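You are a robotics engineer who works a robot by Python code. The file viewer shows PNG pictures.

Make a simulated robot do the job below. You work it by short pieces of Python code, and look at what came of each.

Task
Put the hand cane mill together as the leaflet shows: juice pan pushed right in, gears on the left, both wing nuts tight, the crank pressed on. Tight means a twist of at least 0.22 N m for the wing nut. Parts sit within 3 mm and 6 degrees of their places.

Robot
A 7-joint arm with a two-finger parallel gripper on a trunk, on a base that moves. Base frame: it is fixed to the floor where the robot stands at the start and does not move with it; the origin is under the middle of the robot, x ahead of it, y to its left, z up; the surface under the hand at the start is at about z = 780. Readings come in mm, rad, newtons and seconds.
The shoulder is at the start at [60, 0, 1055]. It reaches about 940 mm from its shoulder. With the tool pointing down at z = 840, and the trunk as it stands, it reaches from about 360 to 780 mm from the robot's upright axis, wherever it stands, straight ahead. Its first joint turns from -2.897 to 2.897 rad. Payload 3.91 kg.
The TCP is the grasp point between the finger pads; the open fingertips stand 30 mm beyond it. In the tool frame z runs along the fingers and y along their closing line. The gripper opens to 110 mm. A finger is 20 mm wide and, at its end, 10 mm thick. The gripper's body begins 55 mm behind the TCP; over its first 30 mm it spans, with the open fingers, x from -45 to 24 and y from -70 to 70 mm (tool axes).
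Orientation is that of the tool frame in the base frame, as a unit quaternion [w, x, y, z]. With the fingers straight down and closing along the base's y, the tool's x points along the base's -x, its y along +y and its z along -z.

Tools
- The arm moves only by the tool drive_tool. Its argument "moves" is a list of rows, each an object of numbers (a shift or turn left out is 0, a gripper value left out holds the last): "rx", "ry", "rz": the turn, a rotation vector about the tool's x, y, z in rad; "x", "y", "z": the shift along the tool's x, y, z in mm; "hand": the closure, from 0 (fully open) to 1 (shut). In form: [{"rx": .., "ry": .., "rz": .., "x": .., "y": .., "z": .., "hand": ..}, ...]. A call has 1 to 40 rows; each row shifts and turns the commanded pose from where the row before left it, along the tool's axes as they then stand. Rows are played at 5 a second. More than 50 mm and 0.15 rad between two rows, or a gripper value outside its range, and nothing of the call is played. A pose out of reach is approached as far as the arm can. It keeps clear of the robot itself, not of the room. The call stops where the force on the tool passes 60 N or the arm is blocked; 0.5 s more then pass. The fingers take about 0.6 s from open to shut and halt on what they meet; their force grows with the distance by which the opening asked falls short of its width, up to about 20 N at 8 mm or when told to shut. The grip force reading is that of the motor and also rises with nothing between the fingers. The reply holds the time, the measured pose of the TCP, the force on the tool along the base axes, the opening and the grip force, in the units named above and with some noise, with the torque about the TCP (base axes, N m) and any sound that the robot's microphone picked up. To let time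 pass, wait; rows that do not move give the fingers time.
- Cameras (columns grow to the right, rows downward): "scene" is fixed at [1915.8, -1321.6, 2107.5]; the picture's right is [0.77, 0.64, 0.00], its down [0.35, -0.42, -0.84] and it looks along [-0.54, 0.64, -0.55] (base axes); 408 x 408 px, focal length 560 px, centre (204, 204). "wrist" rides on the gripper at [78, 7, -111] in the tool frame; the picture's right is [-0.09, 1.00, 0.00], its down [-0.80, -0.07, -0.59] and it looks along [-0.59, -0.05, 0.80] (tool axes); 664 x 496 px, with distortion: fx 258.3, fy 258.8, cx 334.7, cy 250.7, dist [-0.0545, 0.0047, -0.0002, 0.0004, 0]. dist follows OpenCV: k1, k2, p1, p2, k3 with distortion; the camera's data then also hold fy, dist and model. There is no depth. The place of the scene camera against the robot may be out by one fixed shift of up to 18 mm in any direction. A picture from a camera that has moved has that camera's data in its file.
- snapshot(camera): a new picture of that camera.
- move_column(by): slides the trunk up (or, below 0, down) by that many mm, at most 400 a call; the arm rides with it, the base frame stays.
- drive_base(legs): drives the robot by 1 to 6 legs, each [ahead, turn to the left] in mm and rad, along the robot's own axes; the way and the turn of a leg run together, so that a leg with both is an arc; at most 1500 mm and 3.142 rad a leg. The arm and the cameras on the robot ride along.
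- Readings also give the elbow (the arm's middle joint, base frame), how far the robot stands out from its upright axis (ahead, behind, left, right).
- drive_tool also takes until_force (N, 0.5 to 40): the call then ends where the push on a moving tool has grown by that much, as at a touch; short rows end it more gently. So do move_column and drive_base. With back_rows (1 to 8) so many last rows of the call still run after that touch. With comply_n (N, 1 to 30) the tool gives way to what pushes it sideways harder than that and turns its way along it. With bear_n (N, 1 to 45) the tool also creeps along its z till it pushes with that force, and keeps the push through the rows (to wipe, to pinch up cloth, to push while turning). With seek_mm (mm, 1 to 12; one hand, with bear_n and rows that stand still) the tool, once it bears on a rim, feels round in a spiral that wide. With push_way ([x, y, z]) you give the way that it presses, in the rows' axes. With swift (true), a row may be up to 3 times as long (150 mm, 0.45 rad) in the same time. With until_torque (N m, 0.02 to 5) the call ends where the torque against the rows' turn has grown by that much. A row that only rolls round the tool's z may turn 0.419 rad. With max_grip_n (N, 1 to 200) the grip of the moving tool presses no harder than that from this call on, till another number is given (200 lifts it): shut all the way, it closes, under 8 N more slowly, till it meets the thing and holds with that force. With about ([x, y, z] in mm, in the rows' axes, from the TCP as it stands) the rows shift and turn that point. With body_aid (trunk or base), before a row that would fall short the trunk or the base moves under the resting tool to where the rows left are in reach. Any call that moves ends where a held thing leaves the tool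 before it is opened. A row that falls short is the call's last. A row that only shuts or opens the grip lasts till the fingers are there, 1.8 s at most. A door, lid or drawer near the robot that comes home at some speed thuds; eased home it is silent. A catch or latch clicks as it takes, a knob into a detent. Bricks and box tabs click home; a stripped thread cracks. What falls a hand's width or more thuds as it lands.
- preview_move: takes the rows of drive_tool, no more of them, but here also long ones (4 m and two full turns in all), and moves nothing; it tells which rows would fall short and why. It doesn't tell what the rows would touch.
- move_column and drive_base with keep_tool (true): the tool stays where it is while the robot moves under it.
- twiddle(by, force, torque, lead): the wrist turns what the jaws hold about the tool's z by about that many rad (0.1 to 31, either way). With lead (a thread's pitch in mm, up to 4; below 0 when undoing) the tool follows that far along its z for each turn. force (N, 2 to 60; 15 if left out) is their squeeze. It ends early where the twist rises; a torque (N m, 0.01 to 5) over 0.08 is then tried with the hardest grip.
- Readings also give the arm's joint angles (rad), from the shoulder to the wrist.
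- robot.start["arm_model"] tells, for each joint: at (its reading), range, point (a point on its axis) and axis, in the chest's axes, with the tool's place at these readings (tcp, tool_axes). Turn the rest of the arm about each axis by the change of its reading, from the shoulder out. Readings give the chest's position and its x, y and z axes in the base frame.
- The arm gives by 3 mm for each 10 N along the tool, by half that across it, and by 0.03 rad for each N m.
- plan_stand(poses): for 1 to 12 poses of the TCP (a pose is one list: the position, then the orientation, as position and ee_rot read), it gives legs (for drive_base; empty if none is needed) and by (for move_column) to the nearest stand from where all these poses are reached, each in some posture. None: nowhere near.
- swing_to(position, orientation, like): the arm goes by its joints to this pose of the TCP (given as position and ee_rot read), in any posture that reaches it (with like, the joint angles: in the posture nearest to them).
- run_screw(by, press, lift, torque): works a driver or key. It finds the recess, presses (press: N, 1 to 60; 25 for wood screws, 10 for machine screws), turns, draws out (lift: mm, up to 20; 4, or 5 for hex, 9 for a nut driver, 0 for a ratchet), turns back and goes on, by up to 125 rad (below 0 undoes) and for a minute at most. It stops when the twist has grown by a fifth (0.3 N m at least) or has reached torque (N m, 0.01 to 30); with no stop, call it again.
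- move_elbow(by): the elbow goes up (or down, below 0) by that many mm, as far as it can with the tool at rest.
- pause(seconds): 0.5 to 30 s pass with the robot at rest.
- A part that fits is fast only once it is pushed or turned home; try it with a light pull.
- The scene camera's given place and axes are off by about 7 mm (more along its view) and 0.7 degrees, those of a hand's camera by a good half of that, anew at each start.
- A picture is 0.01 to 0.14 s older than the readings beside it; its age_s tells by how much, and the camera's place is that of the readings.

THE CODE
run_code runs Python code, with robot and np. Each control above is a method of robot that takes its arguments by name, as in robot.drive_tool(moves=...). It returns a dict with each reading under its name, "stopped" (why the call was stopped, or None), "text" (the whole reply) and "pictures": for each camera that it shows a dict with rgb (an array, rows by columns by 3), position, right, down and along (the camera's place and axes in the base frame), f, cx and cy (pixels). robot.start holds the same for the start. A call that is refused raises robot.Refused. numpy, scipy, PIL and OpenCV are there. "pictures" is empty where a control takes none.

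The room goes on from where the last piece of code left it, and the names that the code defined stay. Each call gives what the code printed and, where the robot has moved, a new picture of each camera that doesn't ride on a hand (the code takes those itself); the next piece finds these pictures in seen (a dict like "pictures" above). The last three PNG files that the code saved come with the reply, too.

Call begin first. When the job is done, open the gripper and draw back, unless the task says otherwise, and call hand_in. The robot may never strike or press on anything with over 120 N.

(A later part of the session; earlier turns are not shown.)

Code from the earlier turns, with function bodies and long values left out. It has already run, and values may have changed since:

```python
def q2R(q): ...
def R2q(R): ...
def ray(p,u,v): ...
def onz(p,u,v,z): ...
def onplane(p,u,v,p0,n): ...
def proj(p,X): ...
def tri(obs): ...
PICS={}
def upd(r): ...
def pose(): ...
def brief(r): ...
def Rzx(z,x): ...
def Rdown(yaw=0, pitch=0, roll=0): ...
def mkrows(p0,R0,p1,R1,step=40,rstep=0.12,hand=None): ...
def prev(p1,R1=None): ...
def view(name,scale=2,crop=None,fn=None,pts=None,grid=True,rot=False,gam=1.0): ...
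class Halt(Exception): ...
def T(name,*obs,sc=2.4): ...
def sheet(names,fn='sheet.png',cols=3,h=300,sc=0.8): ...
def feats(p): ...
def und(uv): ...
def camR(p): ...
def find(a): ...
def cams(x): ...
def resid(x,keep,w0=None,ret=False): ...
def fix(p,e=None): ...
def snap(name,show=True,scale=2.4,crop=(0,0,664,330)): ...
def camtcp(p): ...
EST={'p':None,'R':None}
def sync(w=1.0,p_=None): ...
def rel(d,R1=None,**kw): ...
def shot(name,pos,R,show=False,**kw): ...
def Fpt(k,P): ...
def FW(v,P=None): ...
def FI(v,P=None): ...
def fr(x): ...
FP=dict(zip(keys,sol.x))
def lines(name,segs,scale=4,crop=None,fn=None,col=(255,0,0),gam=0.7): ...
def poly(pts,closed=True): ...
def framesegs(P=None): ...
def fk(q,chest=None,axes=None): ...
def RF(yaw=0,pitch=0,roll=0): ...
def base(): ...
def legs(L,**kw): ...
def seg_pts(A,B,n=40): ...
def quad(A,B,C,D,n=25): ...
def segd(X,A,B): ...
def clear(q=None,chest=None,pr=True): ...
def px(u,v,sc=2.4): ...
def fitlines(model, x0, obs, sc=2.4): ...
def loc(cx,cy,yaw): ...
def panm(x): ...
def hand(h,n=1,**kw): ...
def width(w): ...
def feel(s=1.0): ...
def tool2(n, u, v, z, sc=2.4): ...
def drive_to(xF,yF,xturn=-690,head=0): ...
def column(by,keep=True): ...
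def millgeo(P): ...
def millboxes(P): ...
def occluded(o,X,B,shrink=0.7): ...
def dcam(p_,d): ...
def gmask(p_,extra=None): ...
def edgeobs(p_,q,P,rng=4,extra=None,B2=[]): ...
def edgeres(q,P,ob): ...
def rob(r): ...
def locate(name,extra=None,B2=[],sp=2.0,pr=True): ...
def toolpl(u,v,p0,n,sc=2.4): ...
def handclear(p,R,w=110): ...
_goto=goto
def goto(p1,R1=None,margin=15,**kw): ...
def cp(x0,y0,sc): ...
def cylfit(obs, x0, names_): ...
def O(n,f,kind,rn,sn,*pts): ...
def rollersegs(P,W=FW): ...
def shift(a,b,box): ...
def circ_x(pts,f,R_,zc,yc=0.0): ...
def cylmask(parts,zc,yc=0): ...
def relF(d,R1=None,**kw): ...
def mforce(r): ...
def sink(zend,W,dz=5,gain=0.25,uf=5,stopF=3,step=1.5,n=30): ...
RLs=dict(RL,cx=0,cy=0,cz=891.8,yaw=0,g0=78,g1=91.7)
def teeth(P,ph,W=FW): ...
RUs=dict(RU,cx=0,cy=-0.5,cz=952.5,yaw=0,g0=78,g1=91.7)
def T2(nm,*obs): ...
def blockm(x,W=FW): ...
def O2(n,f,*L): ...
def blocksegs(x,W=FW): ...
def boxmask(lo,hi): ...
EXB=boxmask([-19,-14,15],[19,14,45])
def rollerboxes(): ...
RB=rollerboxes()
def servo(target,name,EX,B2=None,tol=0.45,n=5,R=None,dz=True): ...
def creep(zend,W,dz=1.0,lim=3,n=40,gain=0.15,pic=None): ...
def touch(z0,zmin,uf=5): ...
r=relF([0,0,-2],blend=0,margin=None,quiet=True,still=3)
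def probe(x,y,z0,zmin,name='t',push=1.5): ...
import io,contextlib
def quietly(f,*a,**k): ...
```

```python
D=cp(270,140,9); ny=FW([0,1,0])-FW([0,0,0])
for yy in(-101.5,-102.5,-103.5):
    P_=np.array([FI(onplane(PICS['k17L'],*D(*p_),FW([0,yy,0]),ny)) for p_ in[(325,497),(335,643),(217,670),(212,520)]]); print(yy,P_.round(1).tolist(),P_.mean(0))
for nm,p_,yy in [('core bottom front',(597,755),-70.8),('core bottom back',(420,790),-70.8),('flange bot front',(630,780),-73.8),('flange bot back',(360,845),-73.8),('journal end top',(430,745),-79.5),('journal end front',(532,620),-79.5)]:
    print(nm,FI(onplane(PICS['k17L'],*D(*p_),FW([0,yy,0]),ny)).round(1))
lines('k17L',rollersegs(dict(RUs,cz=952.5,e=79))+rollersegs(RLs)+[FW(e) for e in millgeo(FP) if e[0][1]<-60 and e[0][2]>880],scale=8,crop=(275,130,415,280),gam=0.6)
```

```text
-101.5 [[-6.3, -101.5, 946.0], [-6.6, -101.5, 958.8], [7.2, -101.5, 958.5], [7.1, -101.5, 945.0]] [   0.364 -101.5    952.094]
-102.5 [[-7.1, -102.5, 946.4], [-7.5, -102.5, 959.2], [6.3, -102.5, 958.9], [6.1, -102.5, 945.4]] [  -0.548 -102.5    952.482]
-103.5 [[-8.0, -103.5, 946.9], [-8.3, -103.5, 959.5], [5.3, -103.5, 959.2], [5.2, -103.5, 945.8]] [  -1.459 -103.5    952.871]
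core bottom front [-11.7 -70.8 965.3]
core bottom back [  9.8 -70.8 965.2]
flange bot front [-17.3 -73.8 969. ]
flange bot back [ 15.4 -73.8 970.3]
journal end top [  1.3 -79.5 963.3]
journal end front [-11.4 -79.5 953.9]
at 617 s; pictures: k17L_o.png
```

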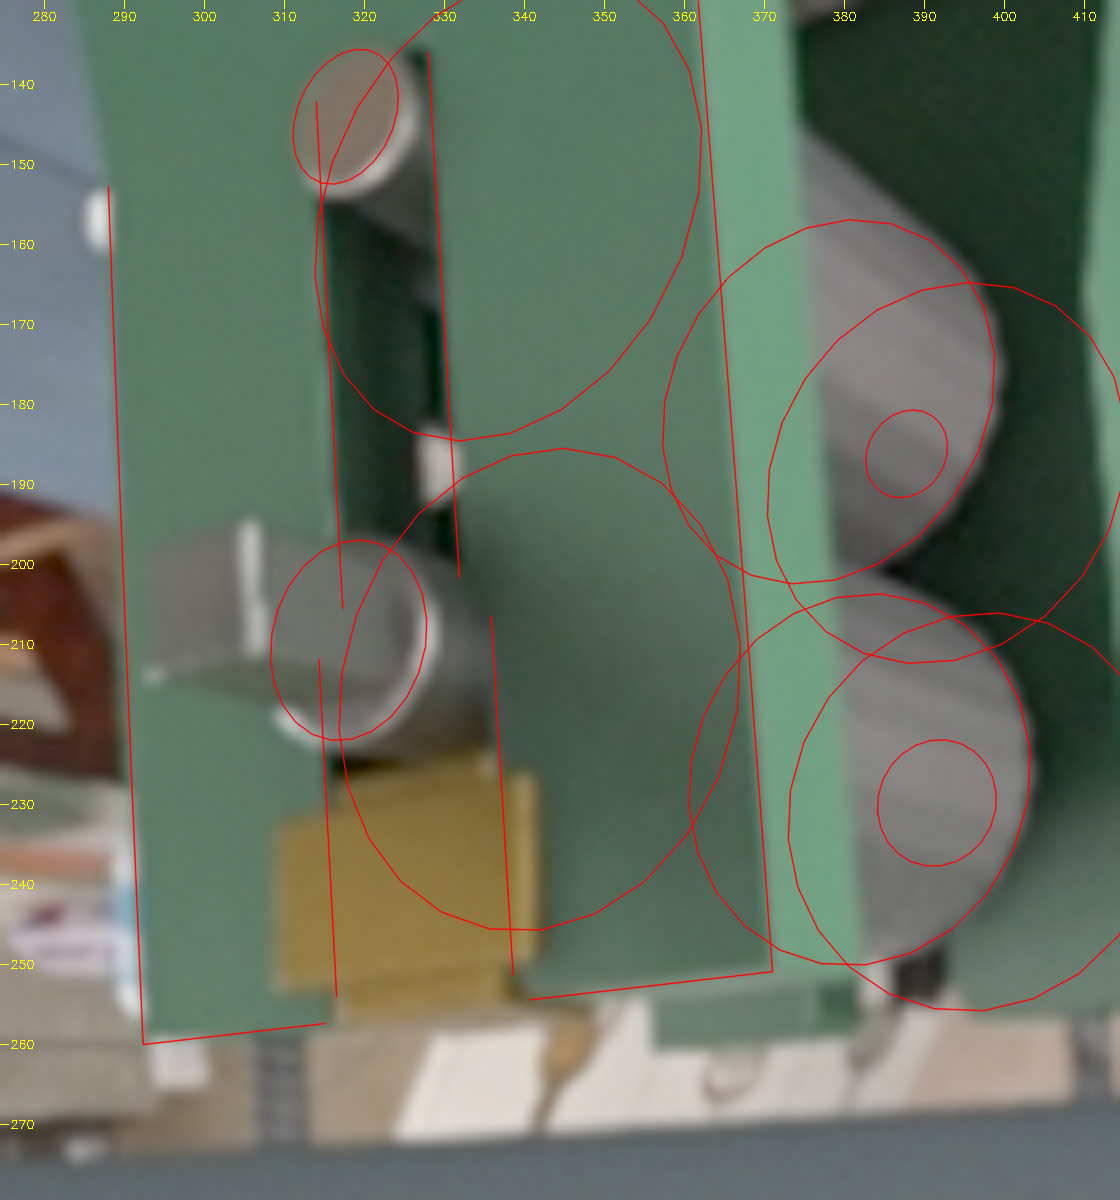

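```python
def zcam(name='t'):
    snap(name,show=False); t,_=locate(name,None,RB,pr=False); return FI(t).round(2)
goto(FW([0,-60,1029]),margin=None,quiet=True,step=8,blend=0.3)
r=_goto(FW(np.r_[FI(EST['p'])[:2],1015]),quiet=True,step=1,until_force=5,ok=True,blend=0)
for d in [[0,0,-2],[0,0,-1.5],[0,0,-1.5],[0,1.5,0],[0,-1.5,0],[1.5,0,0],[-3,0,0],[1.5,0,0]]:
    r=relF(d,blend=0,margin=None,quiet=True,still=3); print(d,mforce(r).round(1),zcam(),[l for l in r['text'].split('\n') if 'heard' in l])
```

```text
t 620.2 pos [726.6, -440.3, 1024.0] q [-0.003, -0.046, 0.999, 0.0] F [-0.2, 0.5, -0.2] T [-0.02, -0.01, 0.0] w 0.0 gf 16.1 stop stopped in row 8: the force on the tool changed by as much as was asked; the commanded pose now lies on the row's line, as far along as the tool got
   > joints allow a turn about the tool's z of: [4.189, -2.793]
   > stopped in row 8: the force on the tool changed by as much as was asked; the commanded pose now lies on the row's line, as far along as the tool got
[0, 0, -2] [1.7 0.6 4.1] [   0.55  -58.48 1024.69] []
[0, 0, -1.5] [1.3 1.  7.6] [   0.3   -58.45 1024.74] []
[0, 0, -1.5] [1.1 1.5 9.7] [   0.27  -58.43 1024.73] []
[0, 1.5, 0] [ 1.5 -0.8  9.5] [   0.28  -58.38 1024.73] []
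[0, -1.5, 0] [1.2 0.8 9.5] [   0.31  -58.45 1024.76] []
[1.5, 0, 0] [-1.2  2.1  9.8] [   0.58  -58.53 1024.69] []
[-3, 0, 0] [2.2 1.9 9.4] [   0.3   -58.39 1024.7 ] []
[1.5, 0, 0] [1.3 1.6 9.7] [   0.28  -58.41 1024.71] []
at 627 s; pictures: scene
```

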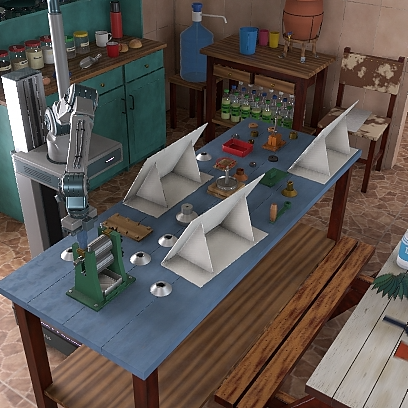

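```python
relF([0,0,14],blend=0,margin=None,quiet=True,step=5); sync(0.5)
hand(width(37),1)
servo([0.3,-60.4,1034],'n1',None,tol=0.5)
relF([0,0,-20],margin=None,quiet=True,step=4,until_force=4,blend=0,still=2); print(zcam('n2'))
hand(1,3); print(zcam('n3'))
for k in range(4):
    r=relF([0,0,1.0],blend=0,margin=None,quiet=True,still=3); print(mforce(r).round(1),r['wrist_torque'],zcam('n4'),shift('n3','n4',(308,190,353,238)))
view('n2',scale=8,crop=(275,130,395,255),gam=0.6); view('n4',scale=8,crop=(275,130,395,255),gam=0.6)
```

```text
t 629.2 pos [727.0, -442.2, 1031.3] q [-0.004, -0.046, 0.999, 0.0] F [0.5, -0.6, 0.4] T [0.02, 0.03, -0.03] w 36.7 gf 0.0 stop None
   > mean force: [-0.15, -0.01, 0.0]
   > joints allow a turn about the tool's z of: [4.189, -2.793]
servo err [ 0.6  -0.65  0.81] rot [-0.05  0.13  0.  ]
servo err [-0.5  -1.22  0.95] rot [-0.04  0.09 -0.06]
servo err [0.08 0.39 0.96] rot [-0.03  0.12  0.06]
[   0.28  -61.31 1012.99]
t 633.4 pos [728.1, -442.7, 1012.0] q [-0.004, -0.045, 0.999, 0.002] F [-0.1, 2.0, 0.4] T [0.11, 0.0, -0.03] w 26.7 gf 20.3 stop None
   > mean force: [-0.16, 1.62, 0.11]
   > joints allow a turn about the tool's z of: [4.189, -2.793]
[   0.37  -60.41 1012.76]
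[ 0.4  1.3 -1.7] [0.04, -0.03, 0.0] [   0.29  -60.31 1013.  ] (-0.04, -0.01, 0.998)
[-0.2  1.  -1.3] [0.02, -0.01, -0.01] [   0.47  -60.31 1015.19] (-0.07, -0.06, 0.966)
[ 0.1  0.5 -0.8] [-0.01, 0.03, 0.03] [   0.52  -60.28 1016.69] (-0.11, -0.09, 0.94)
[ 0.4  1.5 -2. ] [0.06, 0.0, 0.01] [   0.07  -60.38 1016.94] (-0.09, -0.09, 0.942)
at 637 s; pictures: scene, n2.png, n4.png
```

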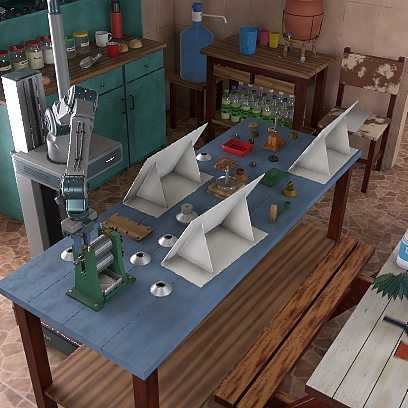

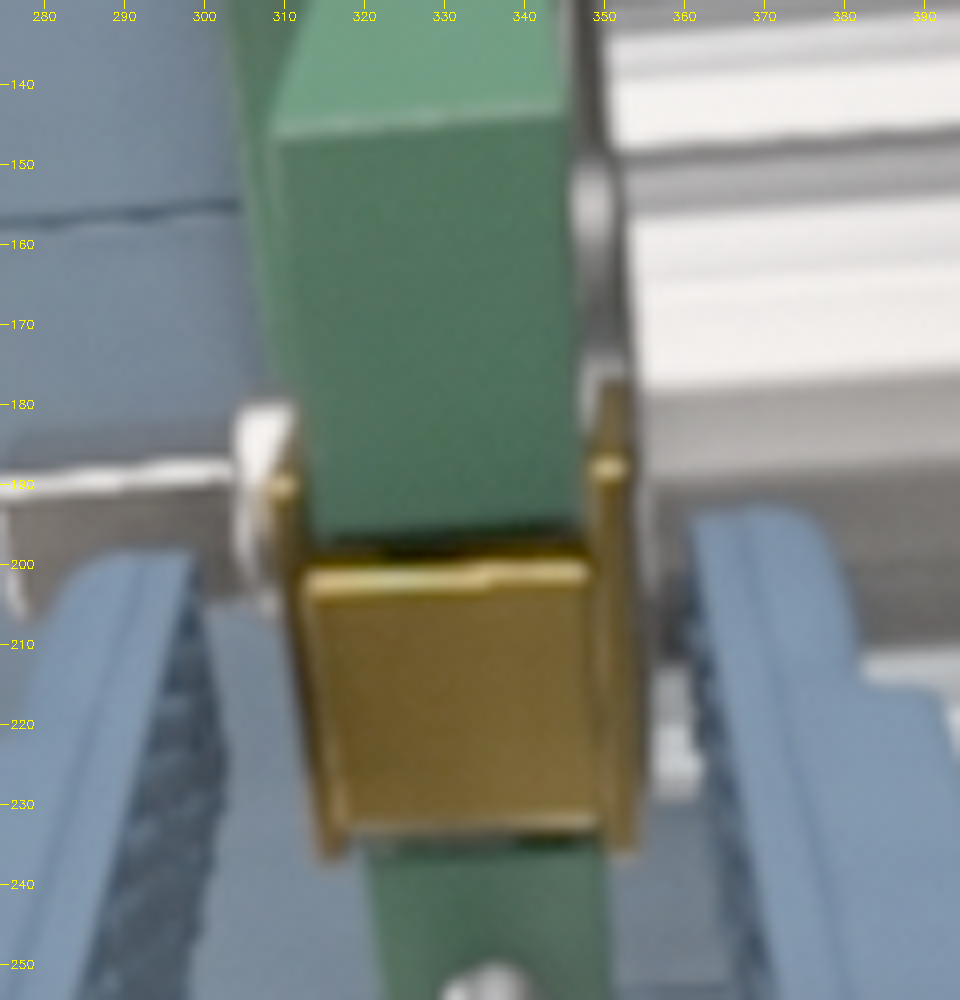

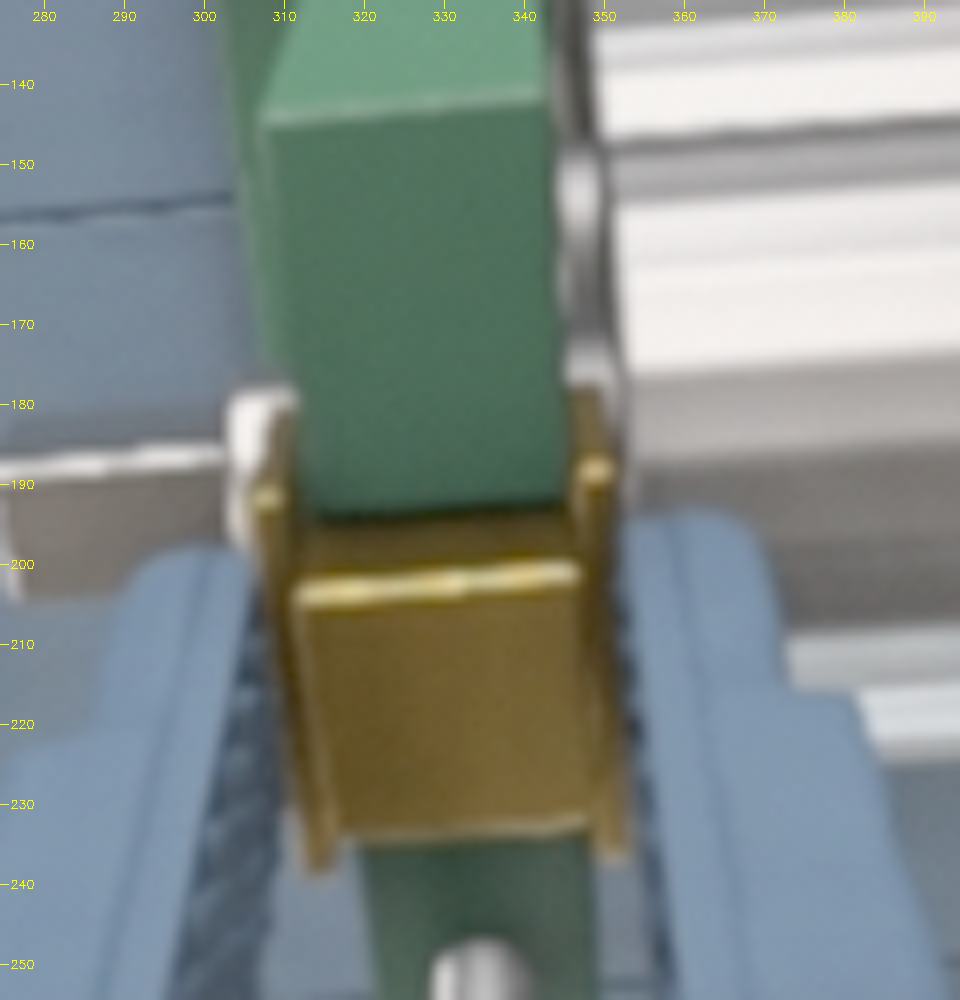

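```python
r=relF([0,-0.6,-3.0],blend=0,margin=None,quiet=True,still=3); print(mforce(r).round(1),zcam())
r=relF([0,0,-1.2],blend=0,margin=None,quiet=True,still=3); print(mforce(r).round(1),zcam())
hand(width(35),3); snap('n5',show=False); print(zcam('n5'))
relF([0,1,22],step=8,quiet=True,margin=None); sync(0.5); hand(1,1)
quietly(probe,0,-60,1029,1015,push=3)
view('n5',scale=8,crop=(275,130,395,255),gam=0.6)
```

```text
[ 0.7  2.4 -1.1] [  -0.35  -60.44 1014.31]
[-0.4  2.8 -0.5] [  -0.06  -60.47 1013.98]
t 640.2 pos [727.6, -444.4, 1012.4] q [-0.001, -0.044, 0.999, -0.002] F [-0.1, 0.4, 0.3] T [-0.01, 0.01, 0.0] w 34.6 gf 0.0 stop None
   > mean force: [-0.27, 0.64, -0.1]
   > joints allow a turn about the tool's z of: [4.189, -2.793]
[  -0.4   -61.33 1013.88]
t 641.9 pos [727.8, -443.9, 1034.4] q [-0.001, -0.044, 0.999, -0.002] F [0.2, -0.1, 0.6] T [0.0, 0.03, -0.02] w 0.0 gf 15.9 stop None
   > mean force: [-0.3, 0.25, 0.03]
   > joints allow a turn about the tool's z of: [4.189, -2.793]
PROBE 0 -60 F [-0.2  0.4  6.2] cam [  -0.45  -58.32 1024.84] read [   0.23  -59.13 1024.6 ]
at 648 s; pictures: scene, n5.png
```

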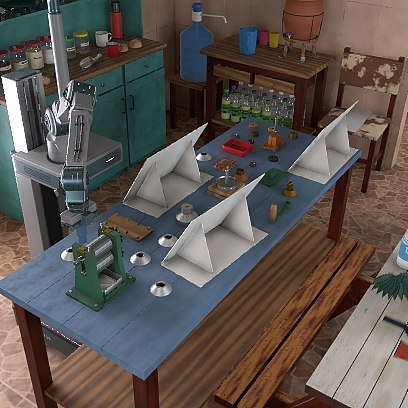

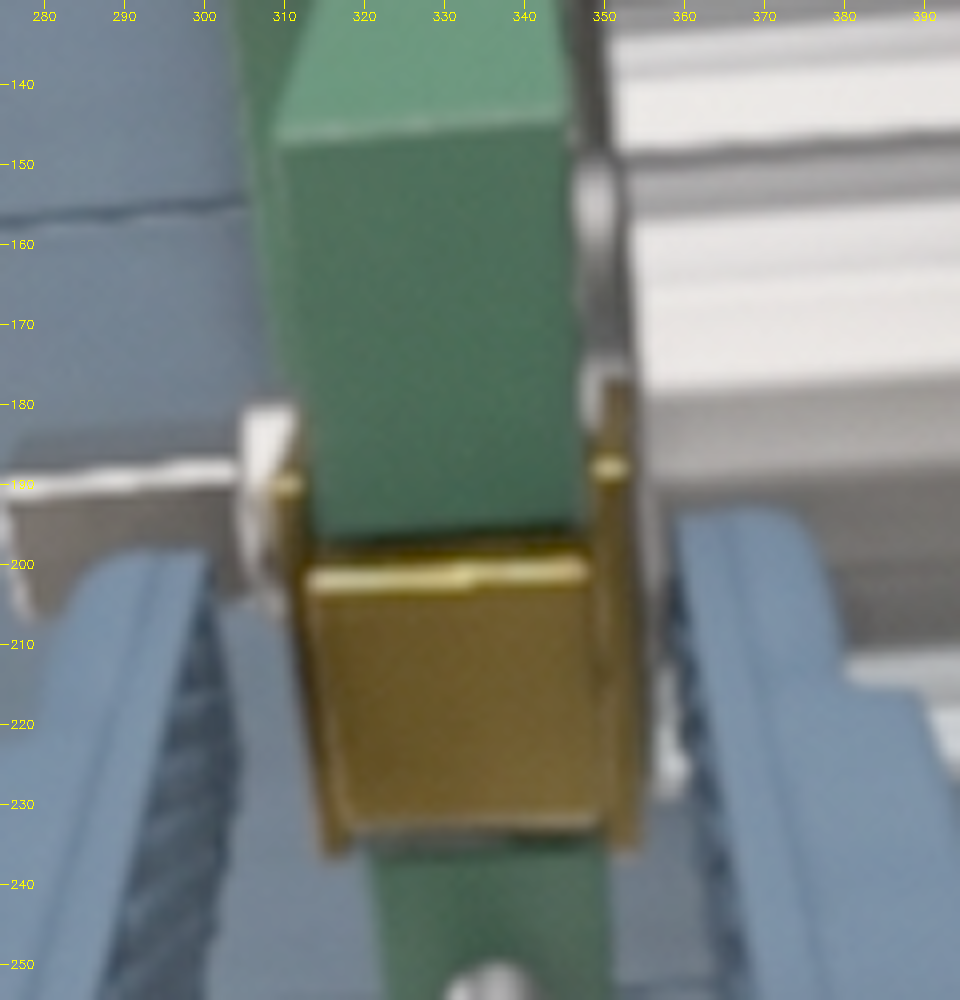

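```python
goto(FW([0,-122,1045]),margin=None,quiet=True); clear()
goto(FW([0,-122,978]),margin=None,quiet=True,step=8,until_force=4,still=2); snap('n6',show=False); print(zcam('n6'))
r=goto(FW([0,-108,978]),margin=None,step=1,until_force=3,ok=True,blend=0,quiet=True); print(zcam('n7'))
for k in range(6):
    r=relF([0,1.0,0],blend=0,margin=None,quiet=True,still=3); F=mforce(r); print(F.round(1),zcam('n8'),[l for l in r['text'].split('\n') if 'heard' in l])
    if F[1]<-14: break
view('n7',scale=6,crop=(300,130,480,270),gam=0.6); view('n8',scale=6,crop=(300,130,480,270),gam=0.6)
```

```text
clear {'mill': ('body', 100)} elbow F [-212.  146. 1330.] q [ 0.57  1.02 -0.44  0.95  0.39  1.24 -0.95]
[   0.11 -119.54  977.33]
t 654.4 pos [732.3, -493.7, 976.8] q [-0.001, -0.043, 0.999, -0.001] F [0.1, 0.3, 0.4] T [0.01, -0.04, -0.01] w 0.0 gf 15.5 stop stopped in row 10: the force on the tool changed by as much as was asked; the commanded pose now lies on the row's line, as far along as the tool got
   > joints allow a turn about the tool's z of: [4.189, -2.618]
   > stopped in row 10: the force on the tool changed by as much as was asked; the commanded pose now lies on the row's line, as far along as the tool got
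[   0.3  -111.83  977.47]
[ 1.1 -2.   0.3] [   0.15 -111.84  977.43] []
[ 2.5 -5.1  0.5] [   0.19 -111.7   977.4 ] []
[ 3.8 -7.6  0.7] [   0.02 -111.72  977.7 ] []
[ 3.8 -8.6 -1.3] [  -0.06 -110.99  977.57] []
[ 2.8 -7.4 -1.6] [  -0.14 -109.82  977.84] []
[  3.  -10.   -1.5] [  -0.27 -109.85  977.86] []
at 660 s; pictures: scene, n7.png, n8.png
```

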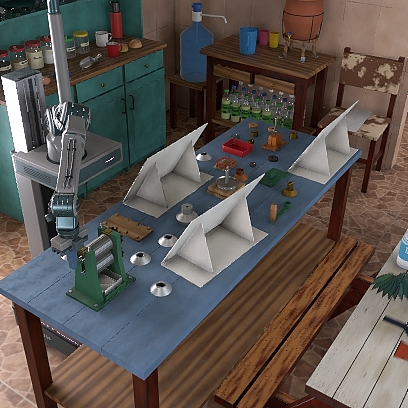

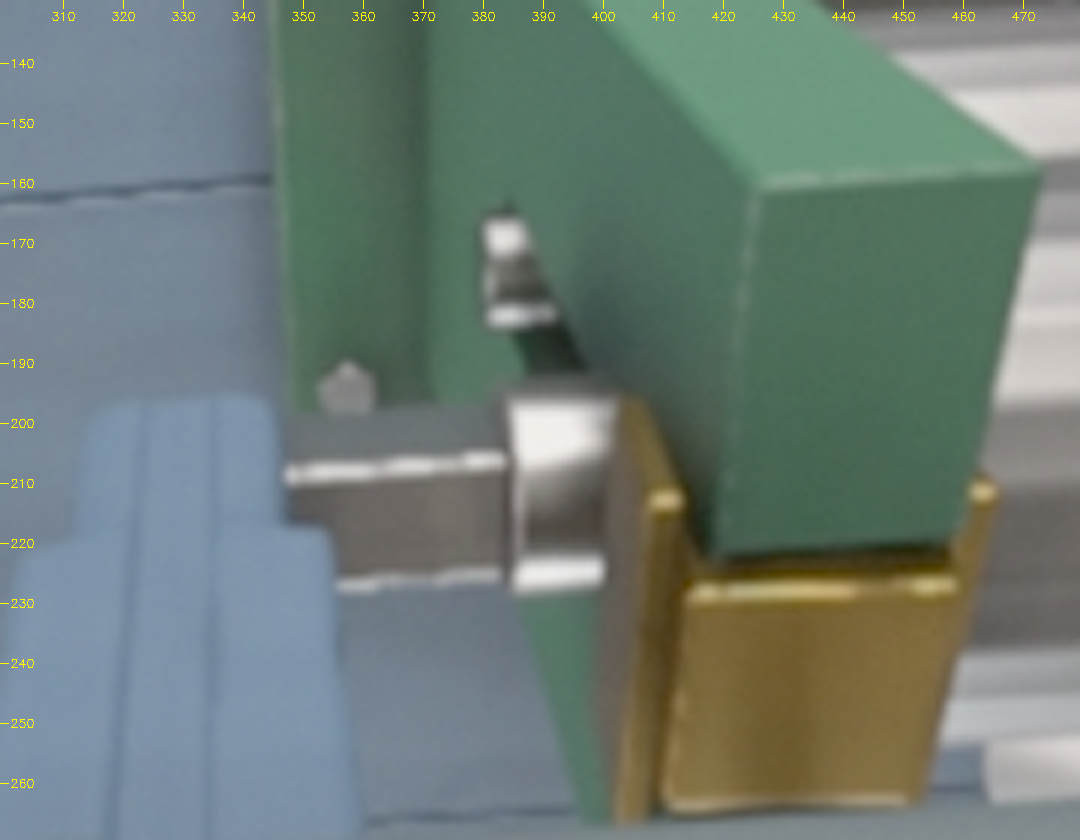

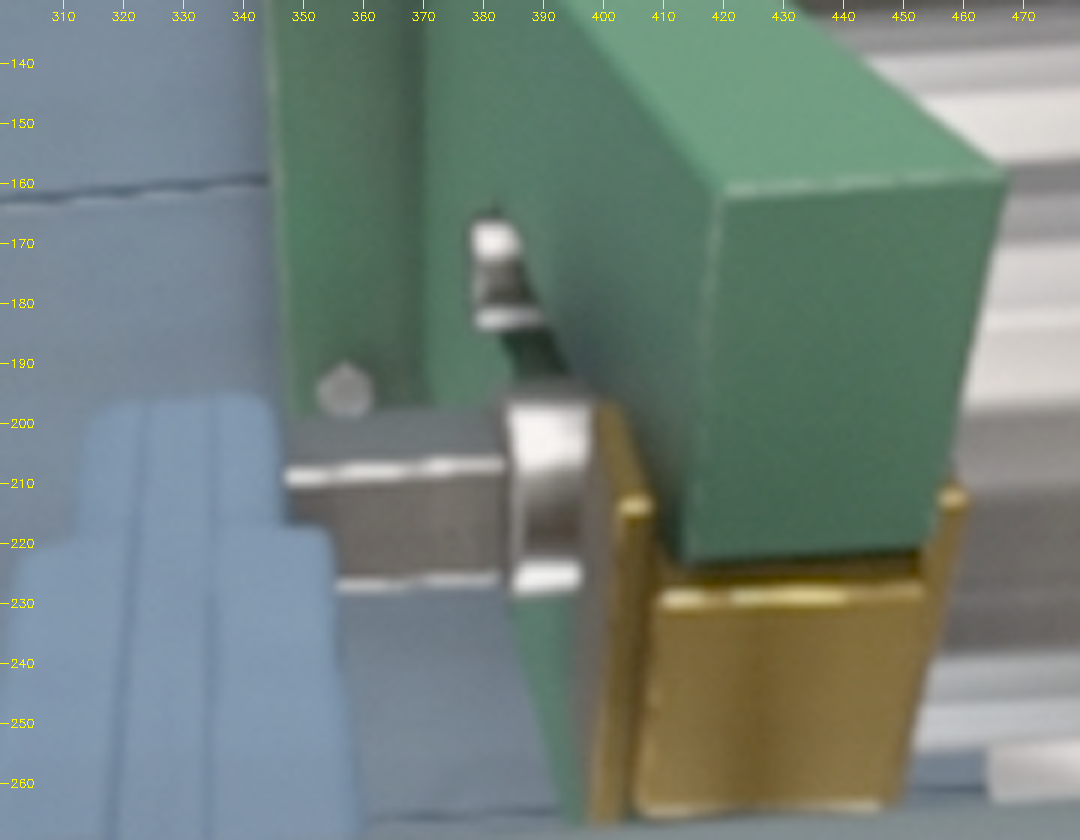

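```python
relF([0,-12,0],blend=0,margin=None,quiet=True,step=4); sync(0.5)
goto(FW([0,-122,1045]),margin=None,quiet=True,step=12)
quietly(probe,0,-60,1029,1015,push=3)
quietly(probe,0,60,1029,1015,push=3)
hand(0,1)
shot('n9',FW([0,0,1060]),RF(0,0)); locate('n9',None,RB); view('n9',scale=5,crop=(210,60,470,250),gam=0.6)
```

```text
PROBE 0 -60 F [-0.1  0.5  6.1] cam [  -0.51  -59.25 1022.33] read [  -0.29  -59.29 1021.2 ]
PROBE 0 60 F [0.8 0.4 6.9] cam [  -0.39   60.02 1022.26] read [  -0.39   58.98 1022.2 ]
t 677.1 pos [716.0, -322.2, 1044.1] q [-0.001, -0.044, 0.999, -0.002] F [-0.1, 0.4, -1.2] T [0.01, 0.02, -0.02] w 109.6 gf 0.0 stop None
   > mean force: [0.18, 0.05, 0.11]
   > joints allow a turn about the tool's z of: [4.189, -3.142]
n9 n 198 med|r| 0.18 d [-1.32  1.05  0.15] [-0.05  0.02  0.03] sd [0.35 0.38 0.42] TCP(mill) [  -0.49    0.68 1059.66] read [  -0.65   -0.83 1058.1 ]
at 678 s; pictures: scene, n9.png
```

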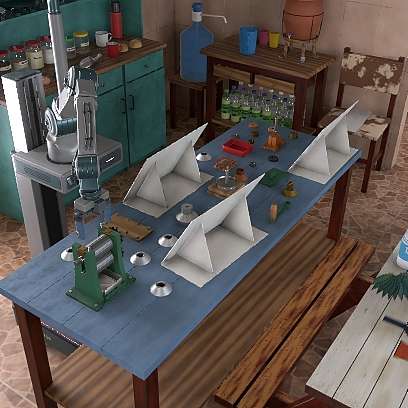

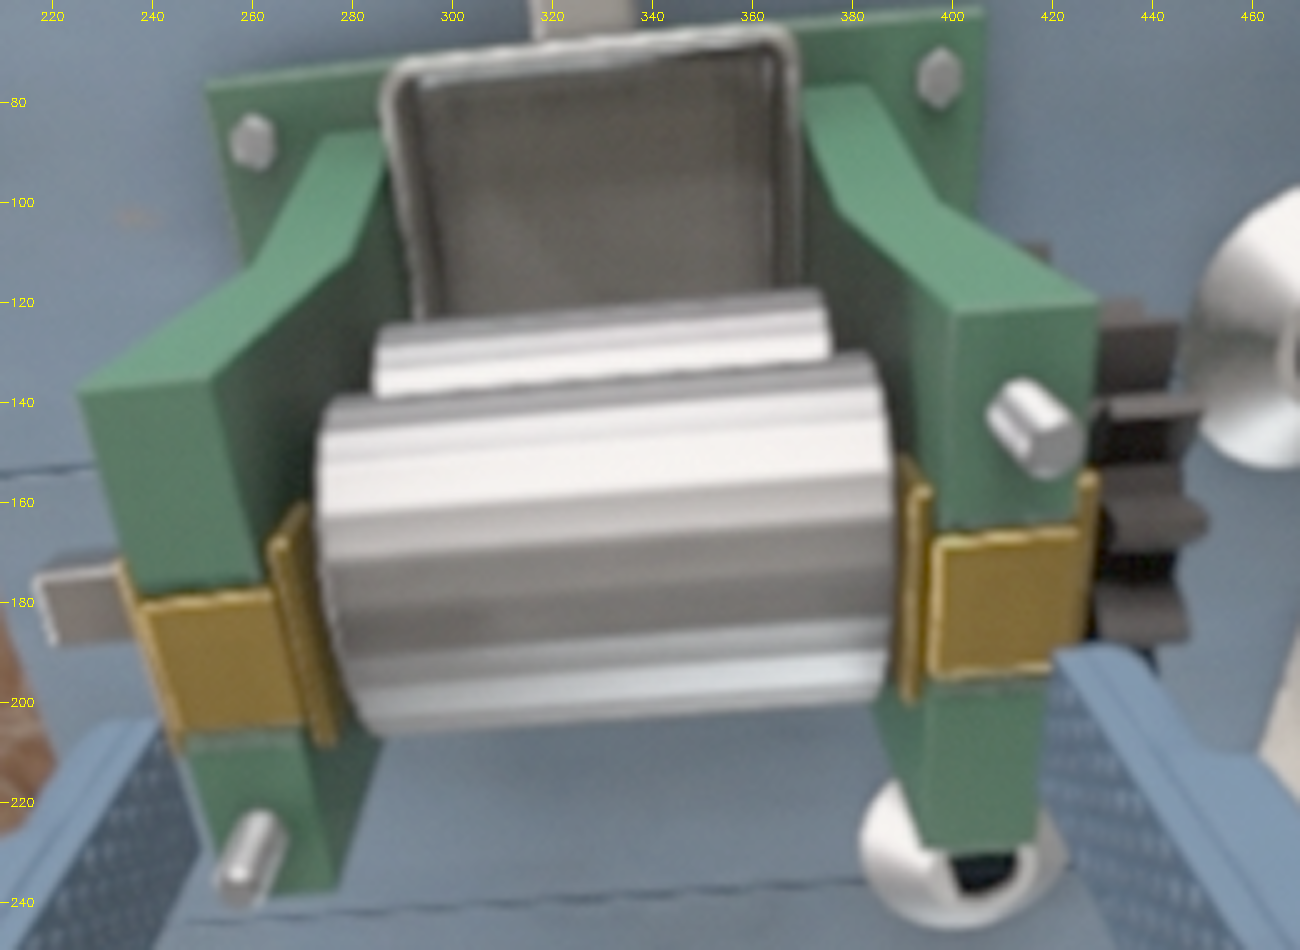

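```python
SL=T2('studL',('n9L',cp(210,60,5)(1053,450)),('m11L',cp(210,60,5)(1047,447)),('s14L',cp(165,15,4)(280,653)),('s13L',cp(195,15,5)(243,737)),('m9L',cp(275,110,8)(428,450)),('s15L',cp(125,15,3)(60,787)),('u11L',cp(240,0,5)(410,1257)),('s11L',cp(215,35,6)(315,622)))
SR=T2('studR',('n9L',cp(210,60,5)(240,887)),('m11L',cp(210,60,5)(258,870)),('u9L',cp(165,0,4)(138,440)),('u8L',cp(195,0,5)(180,503)),('u5L',cp(215,0,6)(268,575)),('u11L',cp(240,0,5)(634,1232)),('u10L',cp(220,0,5)(266,438)))
goto(FW([-100,250,1170]),RF(0,0),quiet=True); clear()
goto(FW([-150,345,1200]),RF(0,0),quiet=True); clear()
drive_to(-545,900)
goto(FW([80,980,1150]),RF(0,0),quiet=True); clear()
shot('g1',FW([130,1010,960]),RF(0,0),True); clear()
```

```text
studL [ -28.6   59.8 1010. ] [[-0.0, -0.3], [0.6, -0.0], [-0.0, 0.5], [1.5, 0.1], [-0.0, -1.1], [-2.0, 2.3], [-0.0, -0.0], [1.2, -0.3]]
studR [  28.7  -59.7 1009.6] [[-0.3, 0.1], [-0.5, 0.9], [2.6, 0.8], [2.3, 0.1], [0.9, 0.2], [0.4, -0.1], [-0.9, 0.2]]
clear {} elbow F [-400.  341. 1533.] q [-0.11  0.14 -0.38  2.02  0.06  0.99 -0.3 ]
clear {} elbow F [-473.  340. 1543.] q [-0.27 -0.06 -0.25  2.13 -0.02  1.07  0.02]
t 682.7 pos [404.0, -64.0, 1201.4] q [-0.001, -0.044, 0.999, -0.001] F [0.2, 0.2, 0.3] T [-0.02, -0.01, 0.0] w 109.6 gf 0.0 stop None
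base [4.7, -95.8, 0.088] chest [5.0, -98.4, 1161.5] F [-689.017  344.843] head -0.11712157935024248
t 686.9 pos [-41.5, 300.5, 1201.3] q [0.0, 0.748, -0.664, 0.003] F [-0.2, -0.5, -0.9] T [0.0, 0.0, -0.01] w 109.6 gf 0.0 stop None
base [4.8, -96.1, 1.686] chest [5.2, -97.6, 1161.9] F [-688.748  345.622] head 91.68566948694072
t 690.7 pos [-88.6, 860.1, 1199.8] q [0.002, 0.742, -0.67, 0.002] F [1.6, 0.1, -0.5] T [0.03, -0.03, -0.02] w 109.6 gf 0.1 stop None
base [-48.2, 460.0, 1.672] chest [-48.4, 461.0, 1161.1] F [-693.019  906.772] head 90.71127987204976
t 694.9 pos [352.8, 490.7, 1199.9] q [-0.002, -0.037, 0.999, -0.002] F [-0.9, -0.6, -0.2] T [-0.02, 0.04, 0.0] w 109.6 gf 0.1 stop None
base [-50.3, 464.0, 0.072] chest [-48.2, 460.8, 1161.1] F [-692.837  906.555] head -0.8817457274679326
t 696.9 pos [497.8, 509.9, 1200.2] q [-0.002, -0.045, 0.999, -0.002] F [0.2, 0.4, 0.4] T [0.0, 0.01, -0.01] w 109.6 gf 0.1 stop None
base [100.5, 474.4, 0.09] chest [100.0, 473.9, 1160.9] F [-544.059  906.572] head 0.08414850824263542
clear {} elbow F [-254.  959. 1461.] q [-0.25  0.57 -0.19  1.42  0.11  1.16  0.05]
clear {'leaf3': ('body', 83)} elbow F [-164.  984. 1354.] q [-0.25  0.94 -0.14  1.31  0.15  0.9   0.08]
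at 700 s; pictures: scene, g1.png
```

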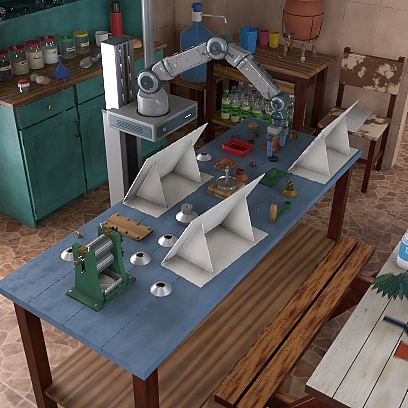

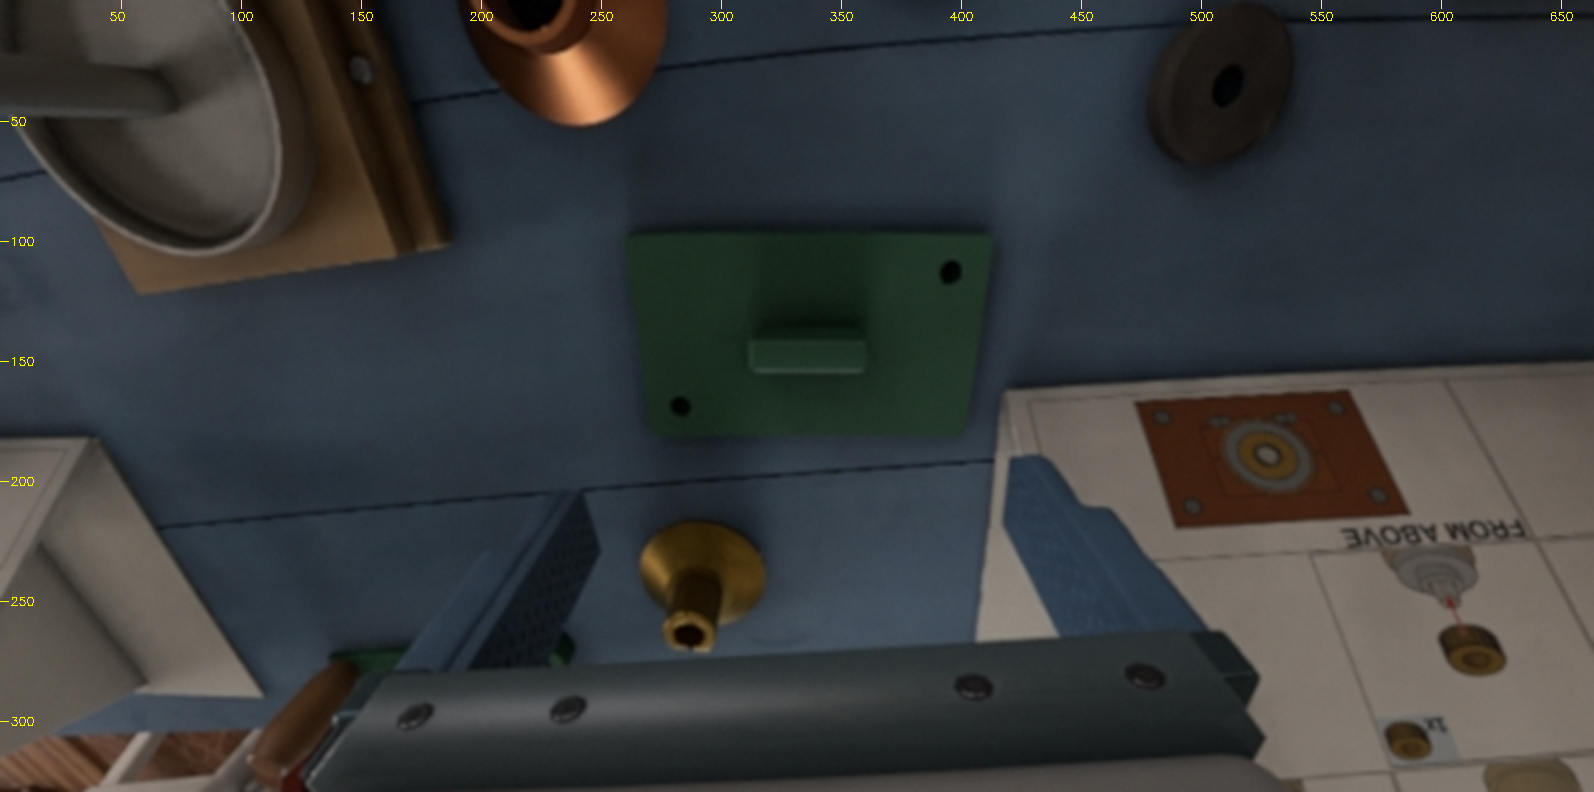

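```python
goto(FW([120,1000,960]),RF(85,0),quiet=True,hand=width(45)); clear()
shot('g2',FW([124,1015,900]),RF(85,0)); clear()
view('g1',scale=7,crop=(250,85,425,195),gam=0.55)
view('g2',scale=5,crop=(220,20,440,260),gam=0.55)
```

```text
clear {'leaf3': ('body2', 74)} elbow F [-161.  928. 1364.] q [-0.04  0.92  0.19  1.37 -0.2   0.87 -1.2 ]
clear {'leaf1': ('upper', 189), 'leaf3': ('body2', 45)} elbow F [-140.  937. 1325.] q [-0.07  1.03  0.18  1.34 -0.21  0.78 -1.18]
at 704 s; pictures: scene, g1.png, g2.png
```

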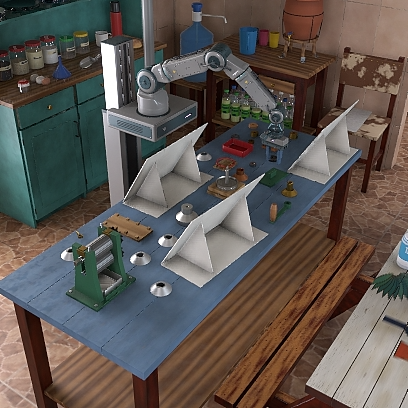

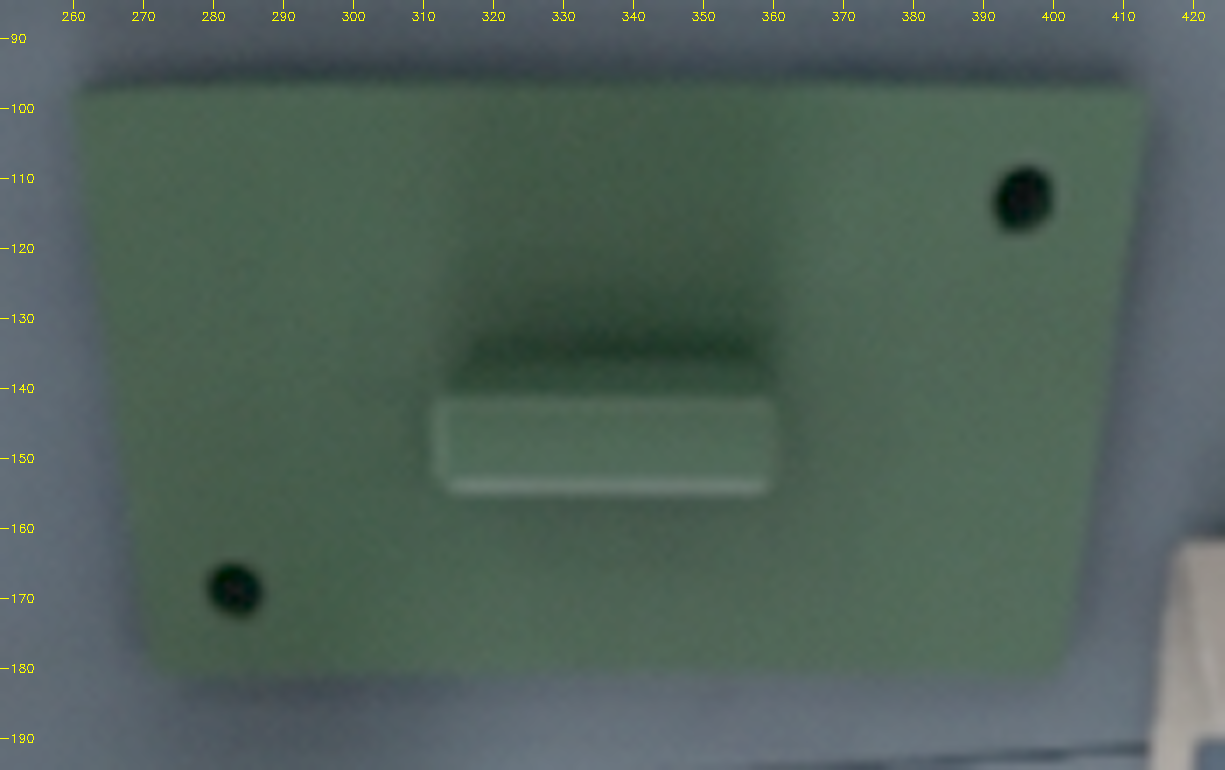

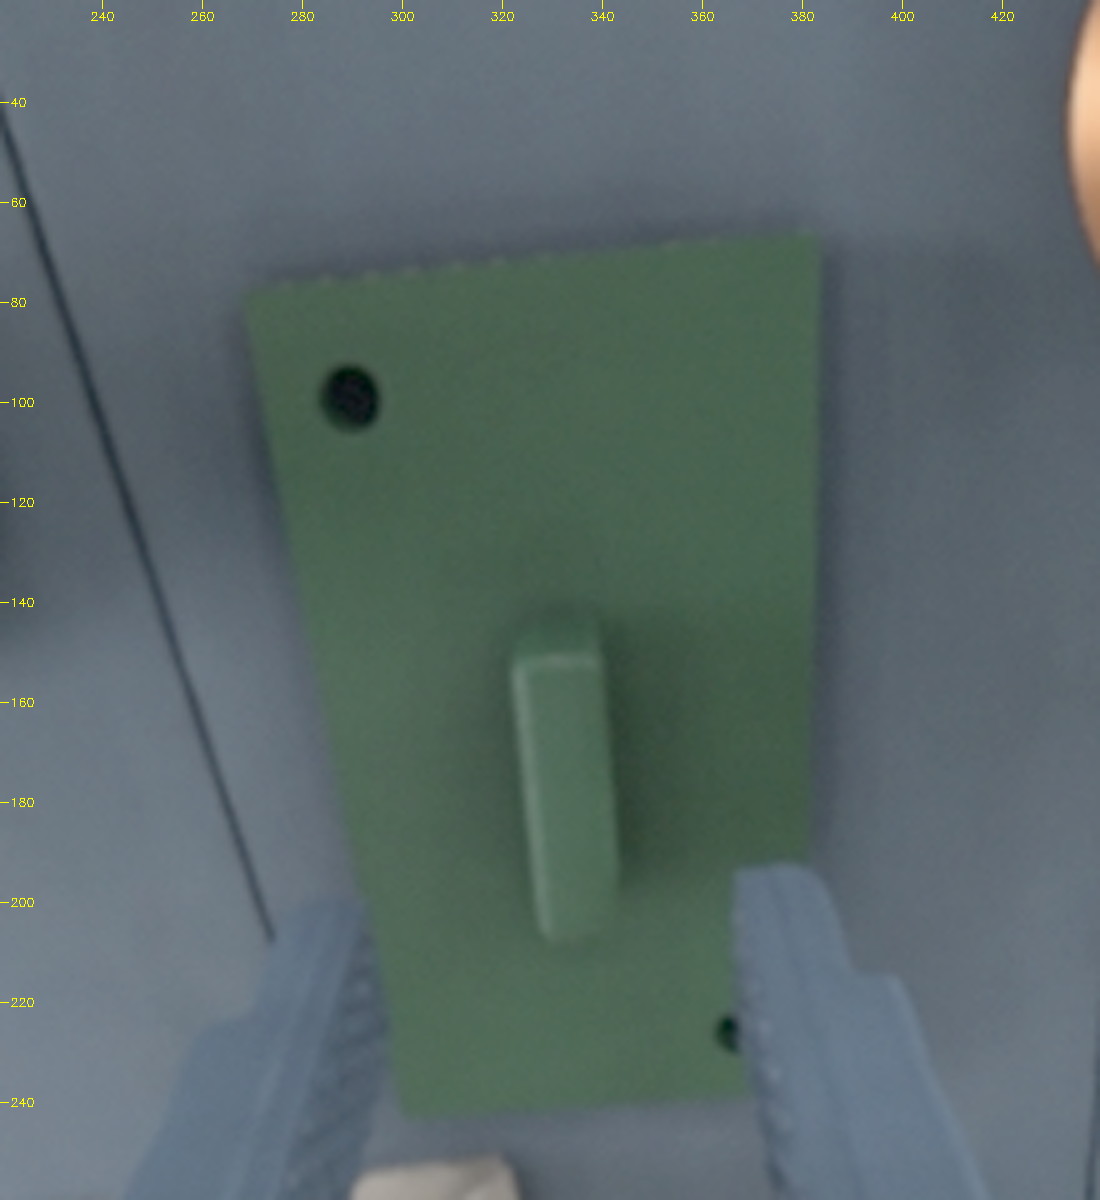

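```python
import inspect
c1=cp(250,85,7); c2=cp(220,20,5)
def capm(x):
    cx,cy,yaw,hx,hy,zt,rx,ry,zr,ox,oy=x
    a=np.radians(yaw); Rm=np.array([[np.cos(a),-np.sin(a)],[np.sin(a),np.cos(a)]])
    P=lambda u,v,z: FW(np.r_[np.array([cx,cy])+Rm@[u,v],z])
    return dict(hL=P(-ox,oy,zt),hR=P(ox,-oy,zt),pmm=P(-hx,-hy,zt),pmp=P(-hx,hy,zt),ppp=P(hx,hy,zt),ppm=P(hx,-hy,zt),rmm=P(-rx,-ry,zr),rmp=P(-rx,ry,zr),rpp=P(rx,ry,zr),rpm=P(rx,-ry,zr))
obs=[('g1','hL',*c1(1023,199)),('g1','hR',*c1(235,590)),('g1','pmm',*c1(78,92)),('g1','pmp',*c1(1148,90)),('g1','ppp',*c1(1065,672)),('g1','ppm',*c1(148,678)),
('g1','rmm',*c1(432,397)),('g1','rmp',*c1(778,398)),('g1','rpp',*c1(770,495)),('g1','rpm',*c1(445,495)),
('g2','hR',*c2(351,399)),('g2','hL',*c2(733,1034)),('g2','ppm',*c2(243,288)),('g2','pmm',*c2(822,232)),('g2','ppp',*c2(402,1117)),('g2','rpm',*c2(512,658)),('g2','rmm',*c2(602,652)),('g2','rpp',*c2(540,942))]
xc=fitlines(capm,[125,1016,-5,44,72,789.5,7,23,808,28.6,59.8],obs,sc=1)
M=capm(xc)
segs=[(M[a],M[b]) for a,b in [('pmm','pmp'),('pmp','ppp'),('ppp','ppm'),('ppm','pmm'),('rmm','rmp'),('rmp','rpp'),('rpp','rpm'),('rpm','rmm'),('hL','hR')]]
lines('g1',segs,scale=6,crop=(240,75,430,200)); lines('g2',segs,scale=4,crop=(200,20,460,300))
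for n,k,u,v in obs: print(n,k,(proj(PICS[n],M[k])-[u,v]).round(1))
```

```text
fit [ 124.3  1017.33   -4.61   42.91   75.33  790.15    6.94   23.95  813.24   28.8    59.65] rms 0.57 max 1.09
g1 hL [0.3 0.5]
g1 hR [0.5 0.6]
g1 pmm [-0.9  0.2]
g1 pmp [0.2 0.7]
g1 ppp [-0.5  1.1]
g1 ppm [0.8 0.1]
g1 rmm [0.9 0.1]
g1 rmp [0.6 0. ]
g1 rpp [0.9 0.5]
g1 rpm [-0.3  0.5]
g2 hR [ 0.7 -0.6]
g2 hL [ 1.1 -0.9]
g2 ppm [0.  0.3]
g2 pmm [ 0.2 -0.4]
g2 ppp [ 0.4 -0.3]
g2 rpm [0.3 0.2]
g2 rmm [ 0.2 -0.1]
g2 rpp [ 0.8 -0.8]
at 704 s; pictures: g1_o.png, g2_o.png
```

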